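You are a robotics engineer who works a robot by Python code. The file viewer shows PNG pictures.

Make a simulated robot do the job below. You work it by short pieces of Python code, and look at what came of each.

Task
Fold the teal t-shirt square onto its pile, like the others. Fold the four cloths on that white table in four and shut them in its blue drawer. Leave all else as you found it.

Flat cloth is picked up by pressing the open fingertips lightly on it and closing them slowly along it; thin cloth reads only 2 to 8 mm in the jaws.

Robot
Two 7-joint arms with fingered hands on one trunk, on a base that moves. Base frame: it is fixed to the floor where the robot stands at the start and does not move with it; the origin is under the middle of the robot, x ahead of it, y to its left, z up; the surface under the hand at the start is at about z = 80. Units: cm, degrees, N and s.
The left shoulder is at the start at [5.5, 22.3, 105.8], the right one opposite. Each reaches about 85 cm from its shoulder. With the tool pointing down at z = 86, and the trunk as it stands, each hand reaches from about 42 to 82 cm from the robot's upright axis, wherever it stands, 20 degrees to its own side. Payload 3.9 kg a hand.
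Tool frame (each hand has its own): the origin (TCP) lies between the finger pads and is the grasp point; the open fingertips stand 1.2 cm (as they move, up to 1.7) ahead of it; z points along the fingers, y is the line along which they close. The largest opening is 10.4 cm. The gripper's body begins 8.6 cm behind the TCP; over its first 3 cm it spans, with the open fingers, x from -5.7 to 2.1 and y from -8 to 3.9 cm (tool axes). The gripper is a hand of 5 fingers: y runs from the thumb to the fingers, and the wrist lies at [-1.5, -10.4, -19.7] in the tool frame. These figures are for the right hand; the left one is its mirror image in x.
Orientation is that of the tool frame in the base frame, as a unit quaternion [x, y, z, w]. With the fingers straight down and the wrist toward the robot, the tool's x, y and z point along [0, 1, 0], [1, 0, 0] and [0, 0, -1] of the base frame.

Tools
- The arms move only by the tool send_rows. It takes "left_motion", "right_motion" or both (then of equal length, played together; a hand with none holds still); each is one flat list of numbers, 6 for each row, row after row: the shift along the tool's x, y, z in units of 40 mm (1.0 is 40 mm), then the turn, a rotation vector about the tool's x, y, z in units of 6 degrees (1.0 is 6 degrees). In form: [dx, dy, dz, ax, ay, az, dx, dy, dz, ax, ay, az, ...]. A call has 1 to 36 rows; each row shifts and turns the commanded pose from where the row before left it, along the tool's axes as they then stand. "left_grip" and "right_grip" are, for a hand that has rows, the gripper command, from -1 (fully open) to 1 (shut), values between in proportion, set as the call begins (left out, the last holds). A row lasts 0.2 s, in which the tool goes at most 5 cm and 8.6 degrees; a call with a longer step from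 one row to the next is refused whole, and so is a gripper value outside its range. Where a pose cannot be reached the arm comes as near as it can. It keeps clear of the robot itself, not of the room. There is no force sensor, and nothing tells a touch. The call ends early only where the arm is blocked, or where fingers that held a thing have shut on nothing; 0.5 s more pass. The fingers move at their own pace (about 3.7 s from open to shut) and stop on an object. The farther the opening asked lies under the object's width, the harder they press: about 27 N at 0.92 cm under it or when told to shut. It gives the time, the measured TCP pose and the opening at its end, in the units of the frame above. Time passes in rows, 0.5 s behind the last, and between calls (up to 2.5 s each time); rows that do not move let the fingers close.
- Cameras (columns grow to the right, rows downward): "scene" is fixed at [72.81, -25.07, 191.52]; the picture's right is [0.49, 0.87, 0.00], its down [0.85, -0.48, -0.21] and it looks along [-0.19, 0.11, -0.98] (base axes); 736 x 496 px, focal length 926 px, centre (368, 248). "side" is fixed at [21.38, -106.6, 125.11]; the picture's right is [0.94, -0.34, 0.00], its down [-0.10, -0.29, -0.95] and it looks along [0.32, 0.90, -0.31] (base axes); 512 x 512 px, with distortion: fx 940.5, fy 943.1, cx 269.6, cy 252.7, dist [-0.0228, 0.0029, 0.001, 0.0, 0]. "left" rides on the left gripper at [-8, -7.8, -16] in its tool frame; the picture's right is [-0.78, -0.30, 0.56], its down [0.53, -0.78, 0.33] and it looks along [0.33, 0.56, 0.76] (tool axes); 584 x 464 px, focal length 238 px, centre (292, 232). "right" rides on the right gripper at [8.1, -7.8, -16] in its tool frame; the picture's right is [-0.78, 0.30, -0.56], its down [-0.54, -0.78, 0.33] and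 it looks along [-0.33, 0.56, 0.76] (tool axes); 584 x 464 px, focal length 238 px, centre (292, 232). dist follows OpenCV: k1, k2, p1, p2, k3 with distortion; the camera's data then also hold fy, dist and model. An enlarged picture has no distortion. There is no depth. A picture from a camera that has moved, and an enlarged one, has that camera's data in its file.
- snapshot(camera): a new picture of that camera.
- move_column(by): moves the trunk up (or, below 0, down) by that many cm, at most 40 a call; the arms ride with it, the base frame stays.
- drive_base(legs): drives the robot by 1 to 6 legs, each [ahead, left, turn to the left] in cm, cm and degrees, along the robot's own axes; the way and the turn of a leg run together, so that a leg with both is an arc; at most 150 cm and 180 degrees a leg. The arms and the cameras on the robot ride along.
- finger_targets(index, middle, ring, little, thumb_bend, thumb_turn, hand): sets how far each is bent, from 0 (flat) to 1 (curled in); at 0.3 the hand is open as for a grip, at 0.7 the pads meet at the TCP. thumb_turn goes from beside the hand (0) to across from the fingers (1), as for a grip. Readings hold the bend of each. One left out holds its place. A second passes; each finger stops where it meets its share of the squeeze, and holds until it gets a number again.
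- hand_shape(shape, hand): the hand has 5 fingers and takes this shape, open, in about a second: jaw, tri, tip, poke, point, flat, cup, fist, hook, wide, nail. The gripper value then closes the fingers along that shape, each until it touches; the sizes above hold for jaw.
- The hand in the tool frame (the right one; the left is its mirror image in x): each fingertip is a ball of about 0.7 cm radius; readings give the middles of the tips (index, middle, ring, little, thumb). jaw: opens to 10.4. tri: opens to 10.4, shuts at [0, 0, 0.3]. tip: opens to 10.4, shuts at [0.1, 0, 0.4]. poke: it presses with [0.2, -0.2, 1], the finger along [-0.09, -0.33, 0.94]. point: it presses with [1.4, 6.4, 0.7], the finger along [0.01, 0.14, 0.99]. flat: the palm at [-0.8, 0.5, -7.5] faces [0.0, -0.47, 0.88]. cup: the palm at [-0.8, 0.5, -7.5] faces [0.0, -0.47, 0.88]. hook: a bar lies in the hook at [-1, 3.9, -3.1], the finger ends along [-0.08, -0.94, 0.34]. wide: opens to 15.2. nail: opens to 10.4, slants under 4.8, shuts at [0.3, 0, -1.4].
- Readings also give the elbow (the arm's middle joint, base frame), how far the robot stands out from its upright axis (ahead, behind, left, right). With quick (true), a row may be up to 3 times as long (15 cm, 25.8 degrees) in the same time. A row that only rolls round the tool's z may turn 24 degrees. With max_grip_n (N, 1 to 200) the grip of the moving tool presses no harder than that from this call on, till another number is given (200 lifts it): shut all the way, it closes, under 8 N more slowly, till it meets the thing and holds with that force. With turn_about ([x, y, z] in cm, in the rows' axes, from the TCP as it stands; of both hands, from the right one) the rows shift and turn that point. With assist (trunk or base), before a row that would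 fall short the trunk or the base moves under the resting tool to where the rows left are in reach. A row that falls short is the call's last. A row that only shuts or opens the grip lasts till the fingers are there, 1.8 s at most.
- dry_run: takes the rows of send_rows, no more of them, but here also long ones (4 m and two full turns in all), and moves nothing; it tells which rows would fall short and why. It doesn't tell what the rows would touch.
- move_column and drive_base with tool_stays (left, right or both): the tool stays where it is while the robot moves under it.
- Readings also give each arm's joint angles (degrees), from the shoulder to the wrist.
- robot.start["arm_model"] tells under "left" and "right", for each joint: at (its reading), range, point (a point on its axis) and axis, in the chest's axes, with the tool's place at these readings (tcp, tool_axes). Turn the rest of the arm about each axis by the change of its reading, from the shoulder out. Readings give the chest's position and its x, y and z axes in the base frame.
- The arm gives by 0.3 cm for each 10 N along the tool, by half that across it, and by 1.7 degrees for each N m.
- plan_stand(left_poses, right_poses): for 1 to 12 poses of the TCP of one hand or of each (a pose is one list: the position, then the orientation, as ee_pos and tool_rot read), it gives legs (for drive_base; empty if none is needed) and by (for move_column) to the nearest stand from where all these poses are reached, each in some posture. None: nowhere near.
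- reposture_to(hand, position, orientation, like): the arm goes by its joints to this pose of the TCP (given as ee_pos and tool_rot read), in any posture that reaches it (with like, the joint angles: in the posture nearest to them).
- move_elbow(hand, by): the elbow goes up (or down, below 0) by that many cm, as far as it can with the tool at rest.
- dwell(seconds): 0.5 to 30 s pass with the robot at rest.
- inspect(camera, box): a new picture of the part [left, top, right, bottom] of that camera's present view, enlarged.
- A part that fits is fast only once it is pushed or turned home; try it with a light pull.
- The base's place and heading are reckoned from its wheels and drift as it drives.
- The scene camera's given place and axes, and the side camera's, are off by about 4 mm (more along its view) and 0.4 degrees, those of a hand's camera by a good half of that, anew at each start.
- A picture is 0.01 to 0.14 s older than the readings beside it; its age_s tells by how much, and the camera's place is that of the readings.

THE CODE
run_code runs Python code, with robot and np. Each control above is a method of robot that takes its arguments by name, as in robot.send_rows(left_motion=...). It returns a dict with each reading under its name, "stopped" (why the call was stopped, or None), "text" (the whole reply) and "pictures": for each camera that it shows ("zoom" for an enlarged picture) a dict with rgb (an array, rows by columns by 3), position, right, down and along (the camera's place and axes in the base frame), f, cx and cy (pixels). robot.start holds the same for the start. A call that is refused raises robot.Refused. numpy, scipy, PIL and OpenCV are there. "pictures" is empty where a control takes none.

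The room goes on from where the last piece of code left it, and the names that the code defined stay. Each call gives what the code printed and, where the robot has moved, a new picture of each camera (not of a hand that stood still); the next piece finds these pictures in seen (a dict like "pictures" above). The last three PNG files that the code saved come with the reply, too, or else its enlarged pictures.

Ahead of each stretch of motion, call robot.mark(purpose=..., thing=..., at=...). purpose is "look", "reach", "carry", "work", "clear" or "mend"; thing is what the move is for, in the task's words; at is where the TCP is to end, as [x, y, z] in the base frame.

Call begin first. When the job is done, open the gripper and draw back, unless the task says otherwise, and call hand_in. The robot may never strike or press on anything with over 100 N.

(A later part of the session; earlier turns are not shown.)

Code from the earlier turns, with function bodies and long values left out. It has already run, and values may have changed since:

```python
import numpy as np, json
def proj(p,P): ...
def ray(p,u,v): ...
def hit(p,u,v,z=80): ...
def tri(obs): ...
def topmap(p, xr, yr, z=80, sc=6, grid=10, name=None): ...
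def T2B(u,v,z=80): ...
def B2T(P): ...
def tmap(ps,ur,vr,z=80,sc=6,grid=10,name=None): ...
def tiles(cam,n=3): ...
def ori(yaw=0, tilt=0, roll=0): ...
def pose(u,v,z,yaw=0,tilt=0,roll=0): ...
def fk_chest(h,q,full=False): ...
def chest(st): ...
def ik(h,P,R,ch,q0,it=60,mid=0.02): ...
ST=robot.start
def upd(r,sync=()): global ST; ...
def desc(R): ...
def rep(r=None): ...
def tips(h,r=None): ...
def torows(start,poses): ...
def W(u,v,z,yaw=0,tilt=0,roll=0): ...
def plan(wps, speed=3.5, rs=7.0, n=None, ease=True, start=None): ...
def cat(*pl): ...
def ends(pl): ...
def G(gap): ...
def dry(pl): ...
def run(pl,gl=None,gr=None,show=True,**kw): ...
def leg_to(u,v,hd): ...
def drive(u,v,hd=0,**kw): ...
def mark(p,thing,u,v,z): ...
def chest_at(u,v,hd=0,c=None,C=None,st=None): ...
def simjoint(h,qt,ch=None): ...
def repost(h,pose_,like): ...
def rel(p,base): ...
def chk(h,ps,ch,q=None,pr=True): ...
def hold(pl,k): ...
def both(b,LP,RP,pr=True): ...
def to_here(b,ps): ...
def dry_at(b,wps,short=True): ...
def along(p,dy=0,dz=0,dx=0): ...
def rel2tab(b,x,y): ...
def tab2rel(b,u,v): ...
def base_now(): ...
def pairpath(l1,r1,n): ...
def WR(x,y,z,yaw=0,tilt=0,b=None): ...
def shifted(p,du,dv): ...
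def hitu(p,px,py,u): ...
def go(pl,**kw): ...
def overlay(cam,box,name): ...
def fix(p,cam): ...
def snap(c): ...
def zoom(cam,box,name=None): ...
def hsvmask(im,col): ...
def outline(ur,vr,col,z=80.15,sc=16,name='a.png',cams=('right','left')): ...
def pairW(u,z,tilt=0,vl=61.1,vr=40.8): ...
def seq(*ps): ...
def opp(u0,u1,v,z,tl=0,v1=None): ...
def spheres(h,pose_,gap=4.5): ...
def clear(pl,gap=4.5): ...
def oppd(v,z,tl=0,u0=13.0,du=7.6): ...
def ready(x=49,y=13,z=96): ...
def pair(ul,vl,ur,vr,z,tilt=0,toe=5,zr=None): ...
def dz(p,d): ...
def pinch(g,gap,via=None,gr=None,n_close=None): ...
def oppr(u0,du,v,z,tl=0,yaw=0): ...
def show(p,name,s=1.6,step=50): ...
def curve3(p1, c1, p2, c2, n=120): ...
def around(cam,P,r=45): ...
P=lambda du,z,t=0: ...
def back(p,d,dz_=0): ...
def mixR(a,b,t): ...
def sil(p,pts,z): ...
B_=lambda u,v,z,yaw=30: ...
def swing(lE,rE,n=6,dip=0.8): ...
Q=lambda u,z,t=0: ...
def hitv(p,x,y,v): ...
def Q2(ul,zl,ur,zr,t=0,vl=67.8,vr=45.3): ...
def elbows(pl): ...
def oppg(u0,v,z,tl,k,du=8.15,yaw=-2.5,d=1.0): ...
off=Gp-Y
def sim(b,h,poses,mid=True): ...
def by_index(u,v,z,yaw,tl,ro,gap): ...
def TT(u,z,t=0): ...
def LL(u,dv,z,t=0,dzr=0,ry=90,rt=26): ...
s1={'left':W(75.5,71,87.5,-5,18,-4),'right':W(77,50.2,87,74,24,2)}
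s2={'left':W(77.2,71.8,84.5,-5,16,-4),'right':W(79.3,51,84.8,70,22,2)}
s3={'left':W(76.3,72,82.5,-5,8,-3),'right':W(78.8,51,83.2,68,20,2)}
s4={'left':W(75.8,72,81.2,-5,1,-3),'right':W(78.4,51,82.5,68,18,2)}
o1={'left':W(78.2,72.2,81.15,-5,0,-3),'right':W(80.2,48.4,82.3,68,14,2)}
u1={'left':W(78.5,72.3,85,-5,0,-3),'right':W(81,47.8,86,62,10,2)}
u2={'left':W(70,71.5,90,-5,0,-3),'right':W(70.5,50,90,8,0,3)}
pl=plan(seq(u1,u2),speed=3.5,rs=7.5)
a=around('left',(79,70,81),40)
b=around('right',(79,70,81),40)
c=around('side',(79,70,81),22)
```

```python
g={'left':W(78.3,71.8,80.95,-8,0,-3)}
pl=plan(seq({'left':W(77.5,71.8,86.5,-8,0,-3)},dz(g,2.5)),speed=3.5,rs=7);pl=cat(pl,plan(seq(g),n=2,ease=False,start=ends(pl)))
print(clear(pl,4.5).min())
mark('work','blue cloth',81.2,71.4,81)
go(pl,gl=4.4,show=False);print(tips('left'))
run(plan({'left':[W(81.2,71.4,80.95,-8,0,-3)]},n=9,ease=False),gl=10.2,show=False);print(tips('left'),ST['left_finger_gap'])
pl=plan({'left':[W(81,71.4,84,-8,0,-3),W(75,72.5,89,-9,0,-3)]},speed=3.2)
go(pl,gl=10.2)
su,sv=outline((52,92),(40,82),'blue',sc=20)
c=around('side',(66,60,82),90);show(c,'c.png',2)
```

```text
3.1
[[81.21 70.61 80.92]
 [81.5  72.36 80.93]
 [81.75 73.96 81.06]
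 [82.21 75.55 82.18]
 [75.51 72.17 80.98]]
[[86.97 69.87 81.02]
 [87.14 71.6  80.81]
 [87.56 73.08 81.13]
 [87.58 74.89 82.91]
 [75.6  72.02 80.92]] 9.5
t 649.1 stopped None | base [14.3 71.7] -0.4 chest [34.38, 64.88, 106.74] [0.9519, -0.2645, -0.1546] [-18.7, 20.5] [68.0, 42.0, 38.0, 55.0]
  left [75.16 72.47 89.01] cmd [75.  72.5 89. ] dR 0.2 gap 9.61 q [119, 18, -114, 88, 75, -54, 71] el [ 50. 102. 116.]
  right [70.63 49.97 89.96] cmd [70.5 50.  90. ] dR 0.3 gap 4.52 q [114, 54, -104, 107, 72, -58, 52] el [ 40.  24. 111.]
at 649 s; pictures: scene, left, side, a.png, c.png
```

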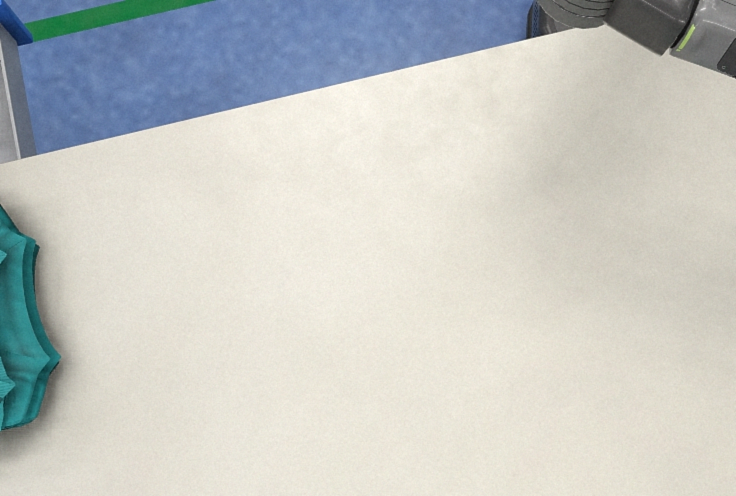

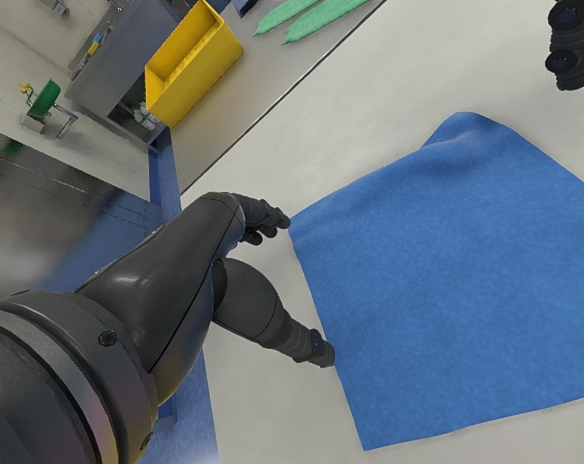

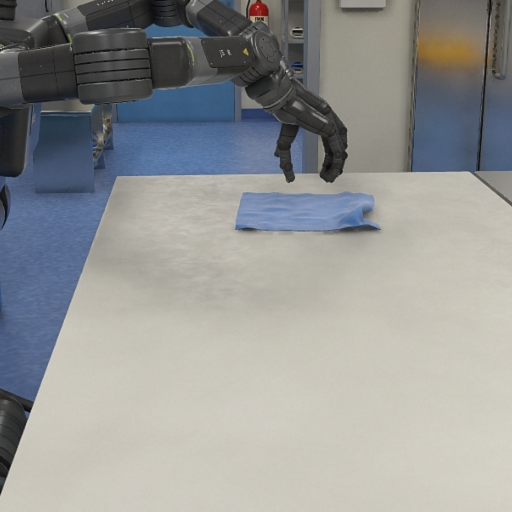

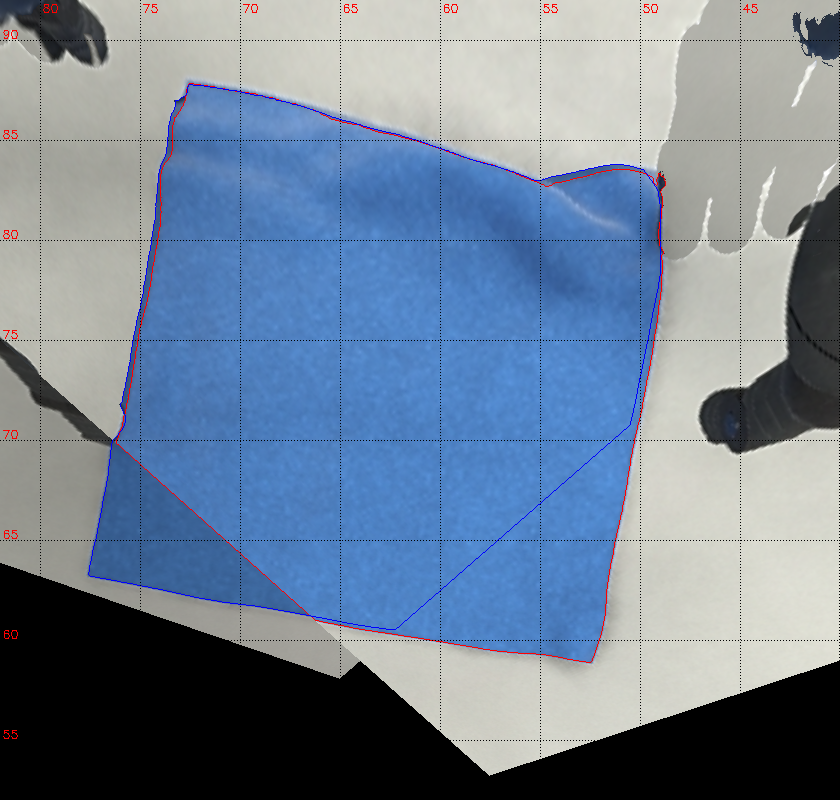

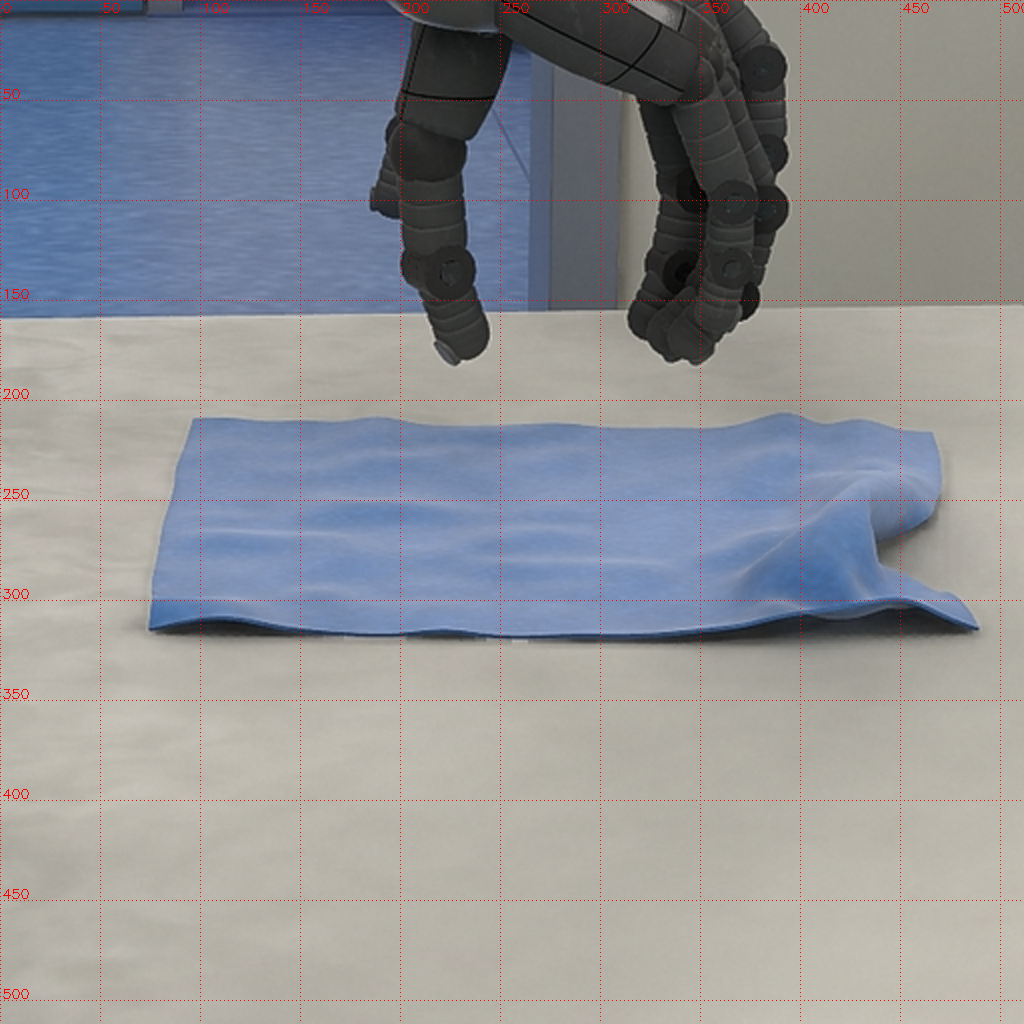

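```python
print(sv(75.5),sv(71.4),sv(73))
g=pair(75.25,73.0,71.8,52.5,80.95)
mark('reach','blue cloth',75.25,73,81)
pl=plan(seq(dz(g,5)),n=7);print(clear(pl,7).min());go(pl,gl=4.4,gr=4.4,show=False)
pl=plan(seq(dz(g,2),g),n=4);go(pl,show=False);print({h:B2T(ST[h+'_ee_pos']).round(2) for h in g},ST['left_finger_gap'],ST['right_finger_gap'])
run(hold(seq(dz(g,0.05)),8),gl=0,gr=0,max_grip_n=8)
print([np.array(ST[h+'_fingertips'])[[0,1,4],1] for h in g])
su,sv=outline((52,92),(40,82),'blue',sc=20)
```

```text
[(np.float64(49.25), np.float64(75.05)), (np.float64(49.55), np.float64(75.25))] [(np.float64(49.95), np.float64(75.75)), (np.float64(50.35), np.float64(75.85))] [(np.float64(49.7), np.float64(75.45)), (np.float64(50.05), np.float64(75.7))]
1.5
{'left': array([75.46, 72.96, 81.24]), 'right': array([71.95, 52.51, 81.24])} 4.42 4.48
t 656.4 stopped None | base [14.3 71.7] -0.4 chest [34.18, 65.0, 106.9] [0.9525, -0.2647, -0.1509] [-18.7, 20.5] [66.0, 42.0, 38.0, 52.0]
  left [75.41 72.88 81.27] cmd [75.25 73.   81.  ] dR 0.2 gap 0.0 q [110, 18, -117, 86, 67, -46, 70] el [ 51. 102. 112.]
  right [71.95 52.57 81.31] cmd [71.8 52.5 81. ] dR 0.5 gap 0.0 q [105, 46, -108, 104, 54, -60, 78] el [ 44.  27. 108.]
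[array([ 0.34,  0.35, -0.98]), array([ 0.45,  0.23, -0.97])]
at 656 s; pictures: scene, right, left, side, a.png
```

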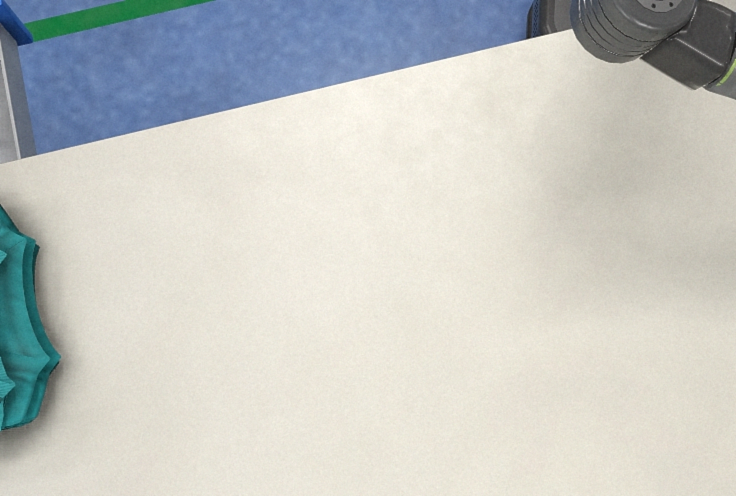

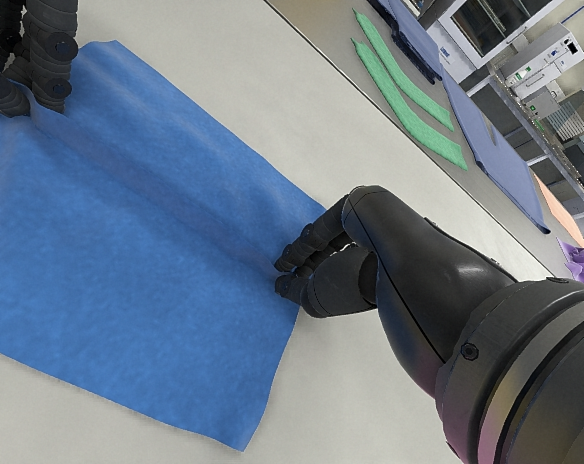

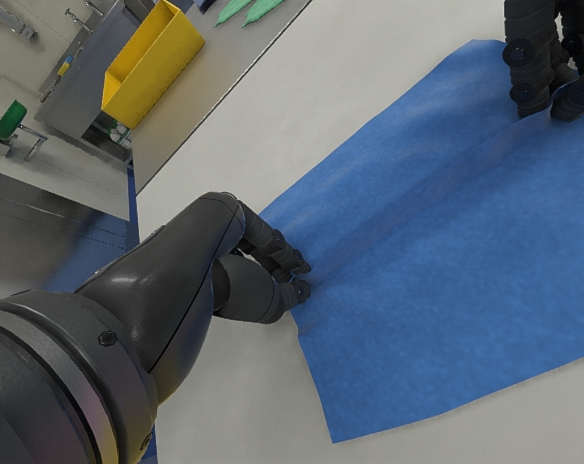

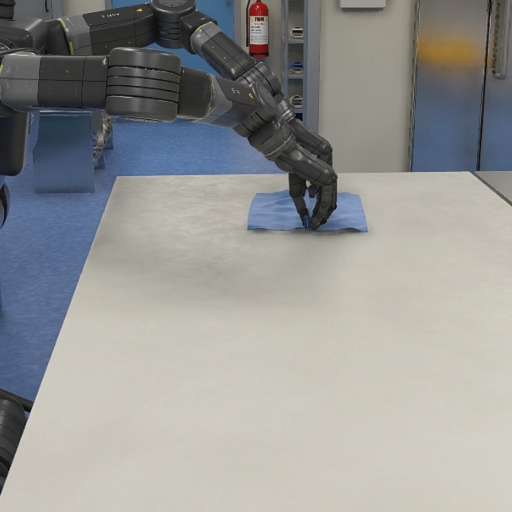

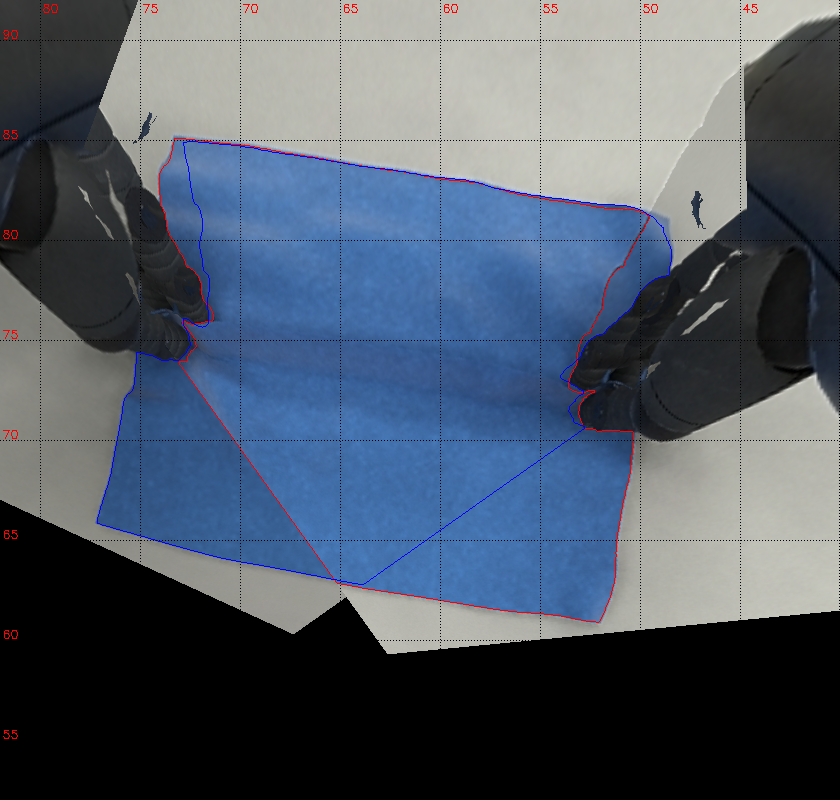

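```python
pl=plan(seq(pair(74.3,73.3,71.2,52.75,87),pair(68,76,66.5,55.3,94),pair(61,78.4,61,57.6,94.5)),speed=3.2)
print(clear(pl,0.5).min())
mark('work','blue cloth',61,78.4,94.5)
go(pl)
a=snap('left');b=snap('right');c=around('side',(56,65,87),55);c['position']=c['position']+off
show(a,'a.png',2);show(b,'b.png',2);show(c,'c.png',2)
```

```text
1.5
t 658.7 stopped None | base [14.3 71.7] -0.4 chest [34.24, 64.99, 106.88] [0.9523, -0.2647, -0.1516] [-18.7, 20.5] [51.0, 42.0, 46.0, 53.0]
  left [61.12 78.45 94.45] cmd [61.  78.4 94.5] dR 0.1 gap 0.0 q [132, 34, -112, 122, 74, -66, 90] el [ 44. 111. 121.]
  right [61.02 57.6  94.44] cmd [61.  57.6 94.5] dR 0.3 gap 0.0 q [122, 50, -101, 126, 71, -73, 76] el [ 41.  26. 115.]
at 659 s; pictures: scene, right, left, side, a.png, b.png, c.png
```

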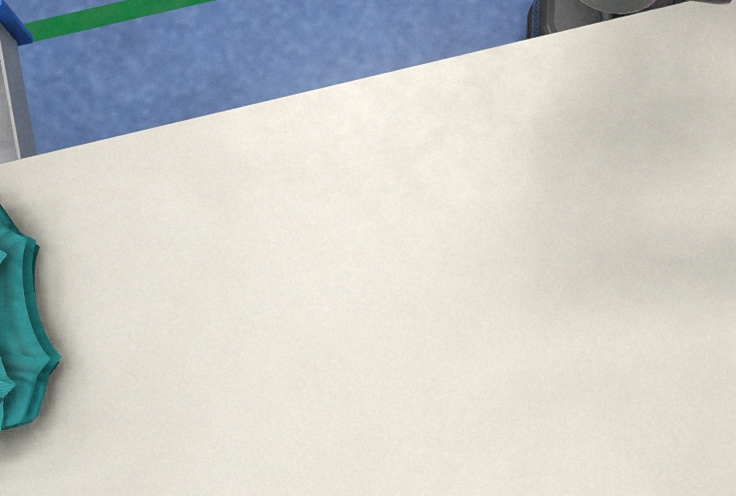

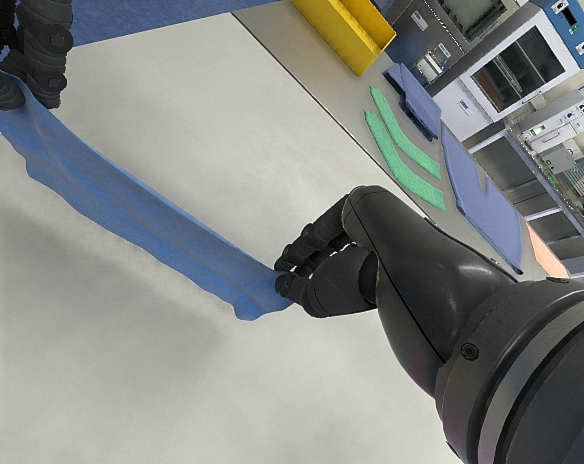

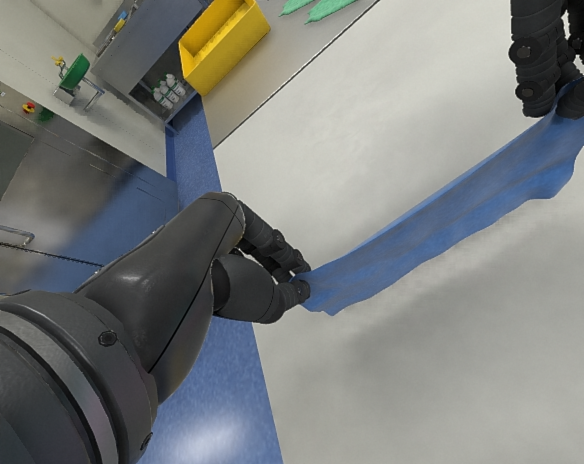

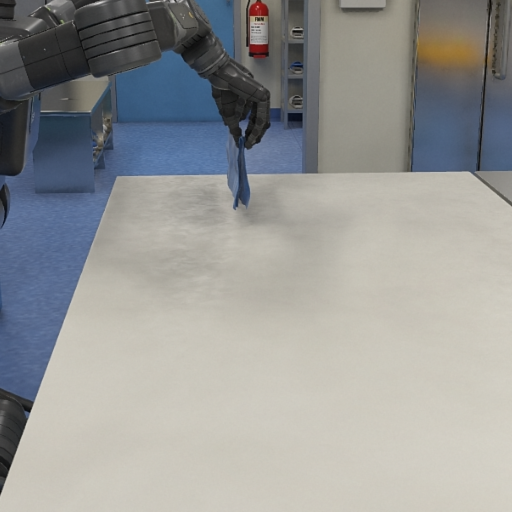

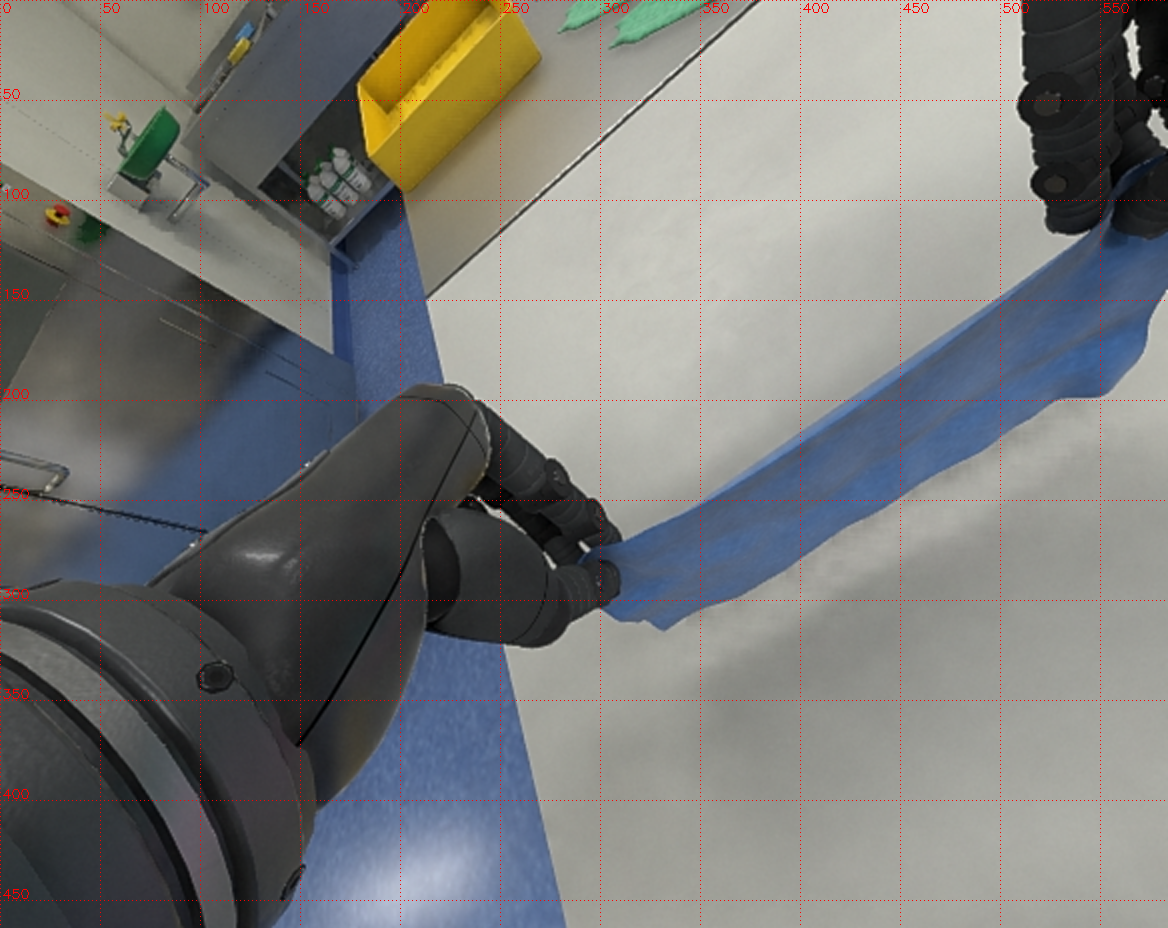

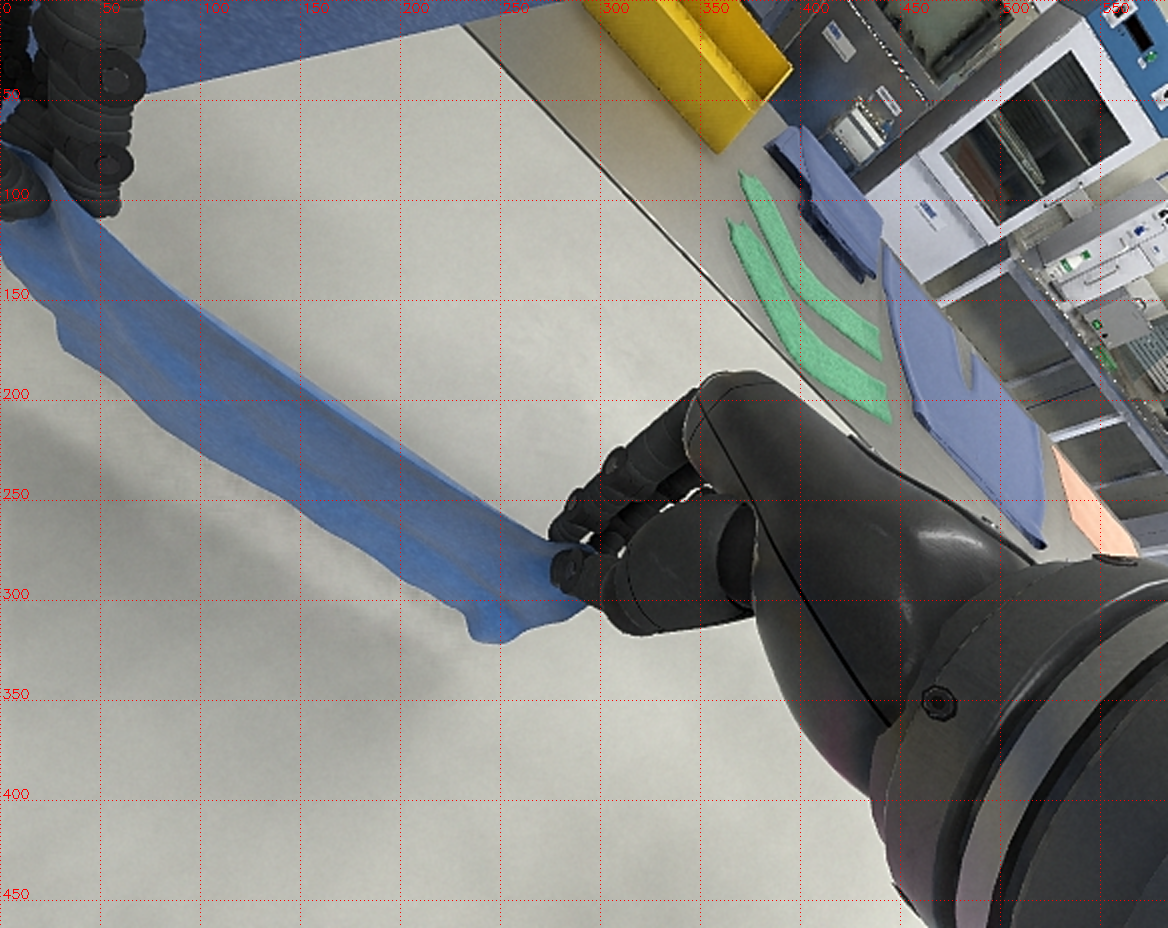

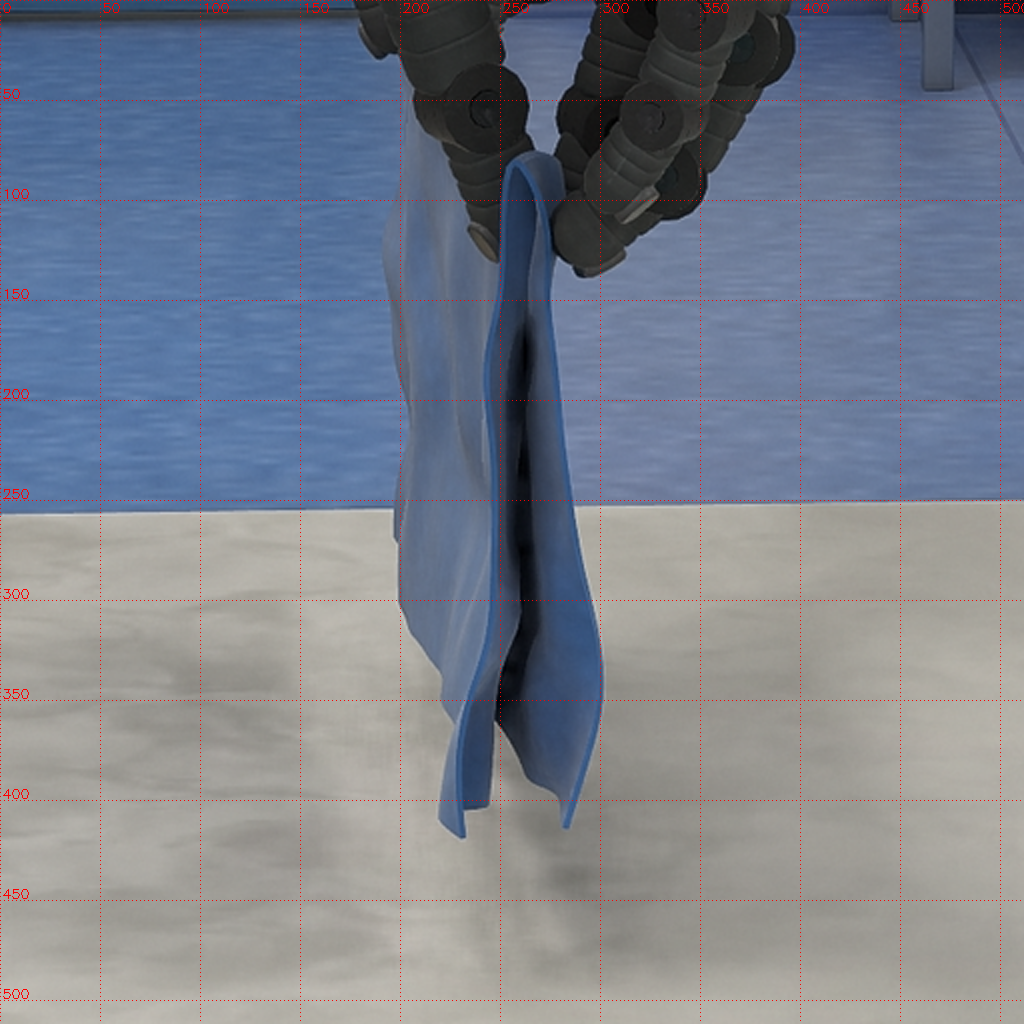

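```python
def PW(u,z,t=0): return pairW(u,z,t,78.4,57.6)
pl=plan(seq(PW(62.3,92.2),PW(64.8,90),PW(70.3,85.5,-5),PW(74.3,82,-10)),speed=2.4)
print(clear(pl,0.5).min())
mark('work','blue cloth',74.3,78.4,82)
go(pl,show=False)
mark('clear','blue cloth',75.6,78.4,88)
run(plan(seq(PW(75.6,82.2,-10)),n=5,ease=False),gl=3.5,gr=3.5,show=False)
pl=plan(seq(PW(75.8,85,-8),{'left':W(70,78.5,91,-25,0,-2),'right':W(73,57.5,91,25,0,3)}),speed=3.2);print(clear(pl,4).min())
go(pl,gl=4.5,gr=4.5)
su,sv=outline((54,84),(50,86),'blue',sc=24)
c=around('side',(64,66,82),60);show(c,'c.png',2)
```

```text
0.9
1.0
t 665.1 stopped None | base [14.3 71.7] -0.4 chest [34.29, 65.01, 107.07] [0.9526, -0.2647, -0.1501] [-18.7, 20.5] [66.0, 42.0, 46.0, 50.0]
  left [70.17 78.54 90.91] cmd [70.  78.5 91. ] dR 0.3 gap 4.58 q [121, 34, -112, 102, 79, -49, 51] el [ 46. 111. 116.]
  right [73.11 57.53 90.97] cmd [73.  57.5 91. ] dR 0.1 gap 4.48 q [110, 43, -99, 96, 81, -54, 34] el [ 44.  28. 112.]
at 665 s; pictures: scene, right, left, side, a.png, c.png
```

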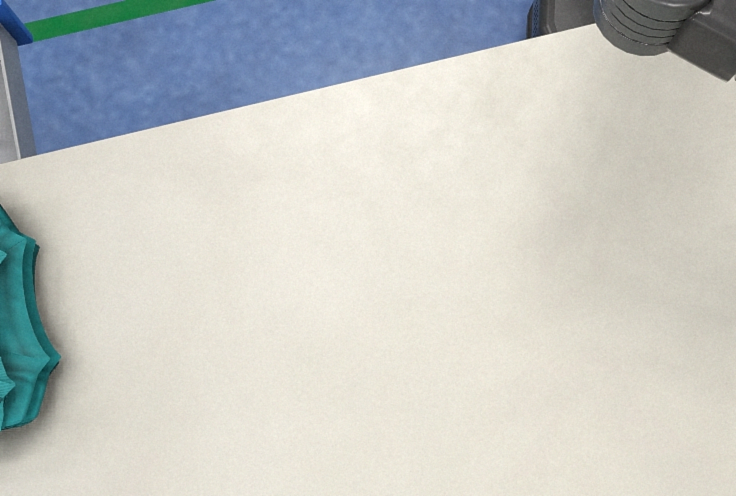

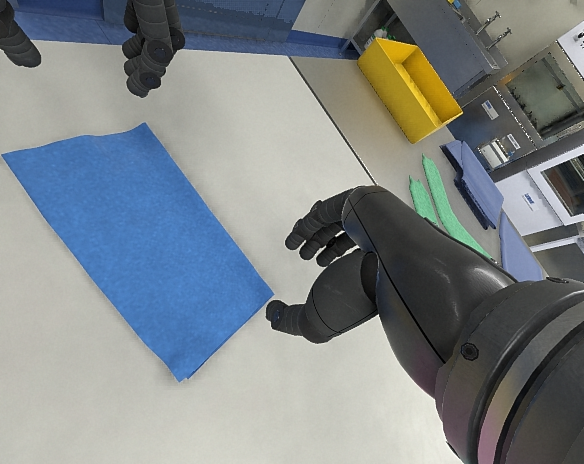

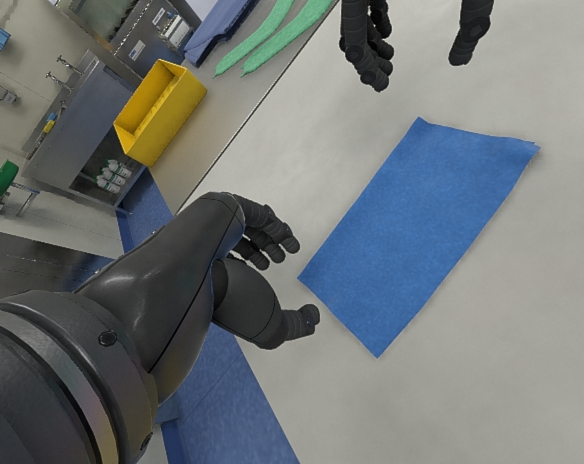

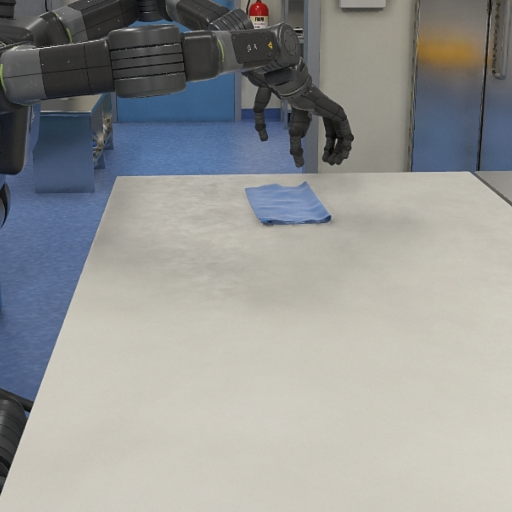

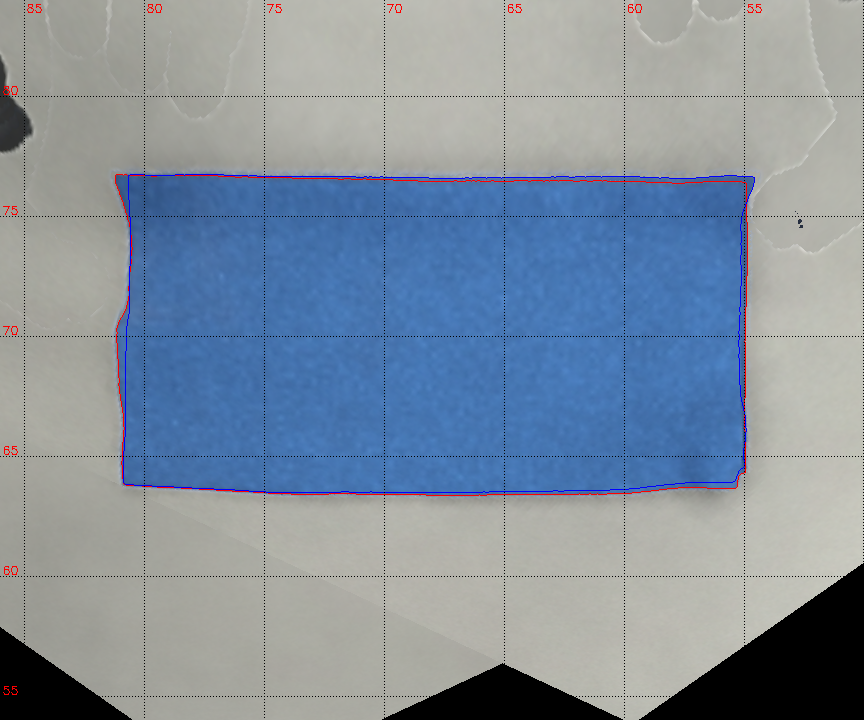

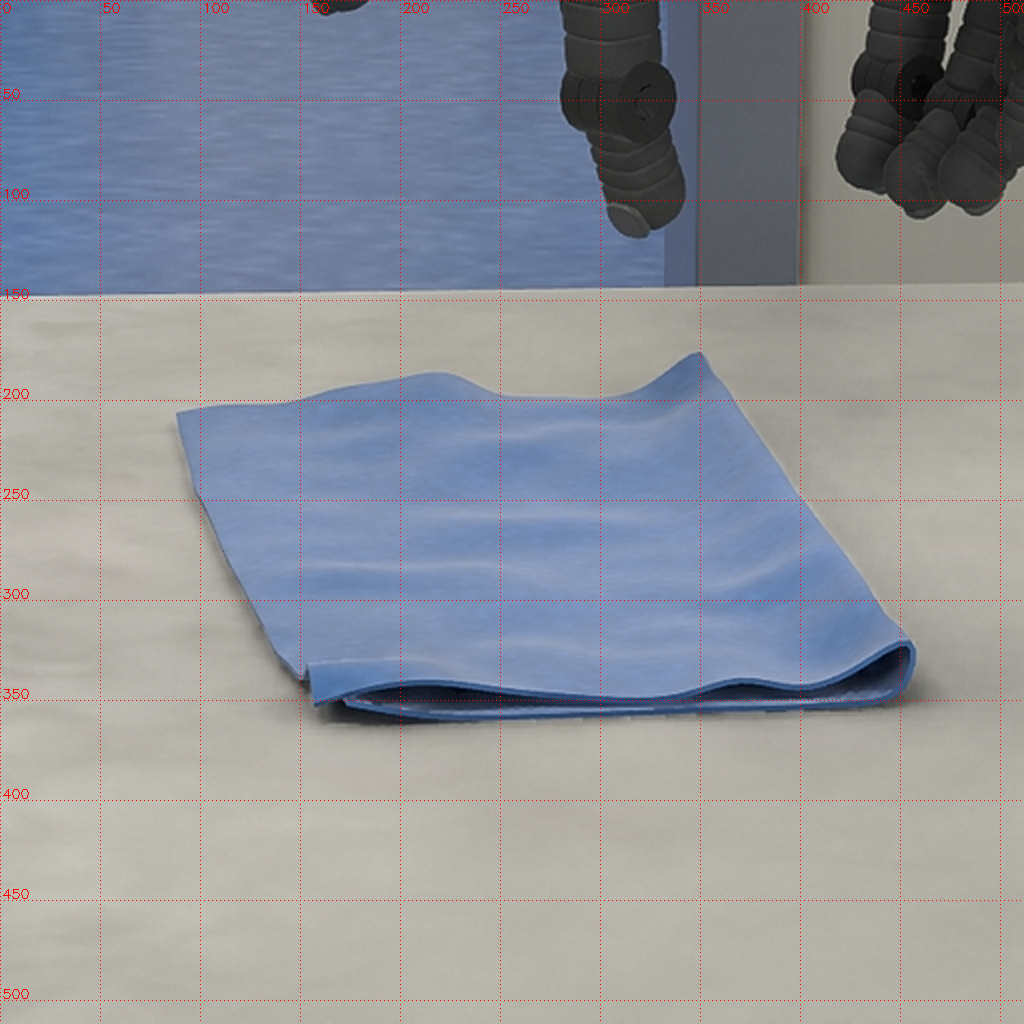

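```python
print(sv(66.4),sv(74.6),su(68))
un,uf,vm=66.4,74.65,67.9
mid={'left':W(un-1.5,vm+6,91.5,-58,0,2),'right':W(uf,vm-6,91.5,58,0,4)}
pl=plan(seq(mid,opp(un,uf,vm,89),opp(un,uf,vm,84.5)),speed=3.5,rs=7.5)
pl=cat(pl,plan(seq(opp(un,uf,vm,81.0)),n=3,ease=False,start=ends(pl)))
cl=clear(pl,4.5);print(len(pl['left']),cl);elbows(pl);print(dry(pl)[:300])
```

```text
[(np.float64(55.0), np.float64(80.88)), (np.float64(54.96), np.float64(80.79))] [(np.float64(52.58), np.float64(80.62)), (np.float64(55.17), np.float64(80.58))] [(np.float64(63.38), np.float64(76.46)), (np.float64(63.5), np.float64(76.58))]
15 [ 9.9 11.6 10.7  9.6  7.4  4.8  2.8  1.7  1.1  1.5  1.5  1.5  1.5  1.5
  1.5]
left lowest elbow [ 50. 103.  96.] [ 78.  20. -70.  85.  85. -66. -33.]
right lowest elbow [51. 44. 98.] [ 82.  13. -64.  49.  97. -81. -59.]
every row is in reach
left fingertips at the last pose, as now bent (base frame): [[80.7, 45.3, 80.5], [82.3, 44.9, 80.7], [83.8, 44.5, 81.2], [85.2, 43.9, 82.6], [82.9, 51.0, 80.8]]
right fingertips at the last pose, as now bent (base frame): [[90.1, 49.0, 80.6], [91.7, 48.5, 80.5], [93.4, 48.1, 80
at 665 s; pictures: scene, side
```

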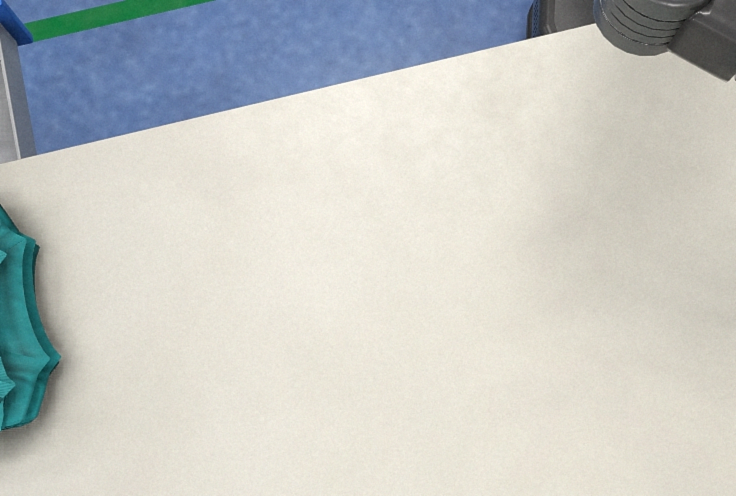

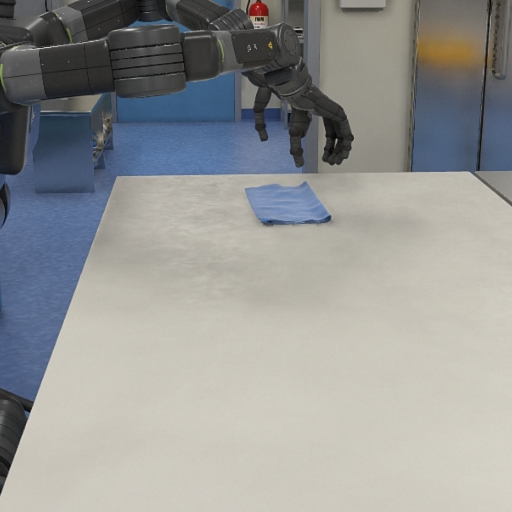

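```python
mark('reach','blue cloth',un,vm,81)
go(pl,gl=4.5,gr=4.5,show=False);print({h:B2T(ST[h+'_ee_pos']).round(2) for h in pl})
run(hold(seq(opp(un,uf,vm,81.05)),9),gl=0,gr=0,max_grip_n=8,show=False)
print([np.array(ST[h+'_fingertips'])[[0,1,4],1] for h in pl])
mark('work','blue cloth',65,68.5,96)
pl=plan(seq(opp(un-0.2,uf-0.3,vm,86),opp(65,73.1,68.5,96)),speed=2.8);print(clear(pl,0.5).min())
go(pl)
a=snap('left');b=snap('right');c=around('side',(64,68,89),55);c['position']=c['position']+off
show(a,'a.png',2);show(b,'b.png',2);show(c,'c.png',2)
```

```text
{'left': array([66.57, 67.9 , 81.27]), 'right': array([74.72, 68.06, 81.29])}
[array([ 0.26,  0.53, -0.94]), array([ 0.39,  0.5 , -1.26])]
1.3
t 675.4 stopped None | base [14.3 71.7] -0.4 chest [34.37, 65.01, 106.96] [0.9523, -0.2647, -0.152] [-18.7, 20.5] [67.0, 42.0, 40.0, 37.0]
  left [65.13 68.51 96.  ] cmd [65.  68.5 96. ] dR 0.2 gap 0.0 q [112, 24, -93, 88, 116, -58, -31] el [ 50. 105. 114.]
  right [73.18 68.49 95.94] cmd [73.1 68.5 96. ] dR 0.2 gap 0.0 q [104, 17, -81, 55, 120, -81, -50] el [ 51.  42. 110.]
at 676 s; pictures: scene, right, left, side, a.png, b.png, c.png
```

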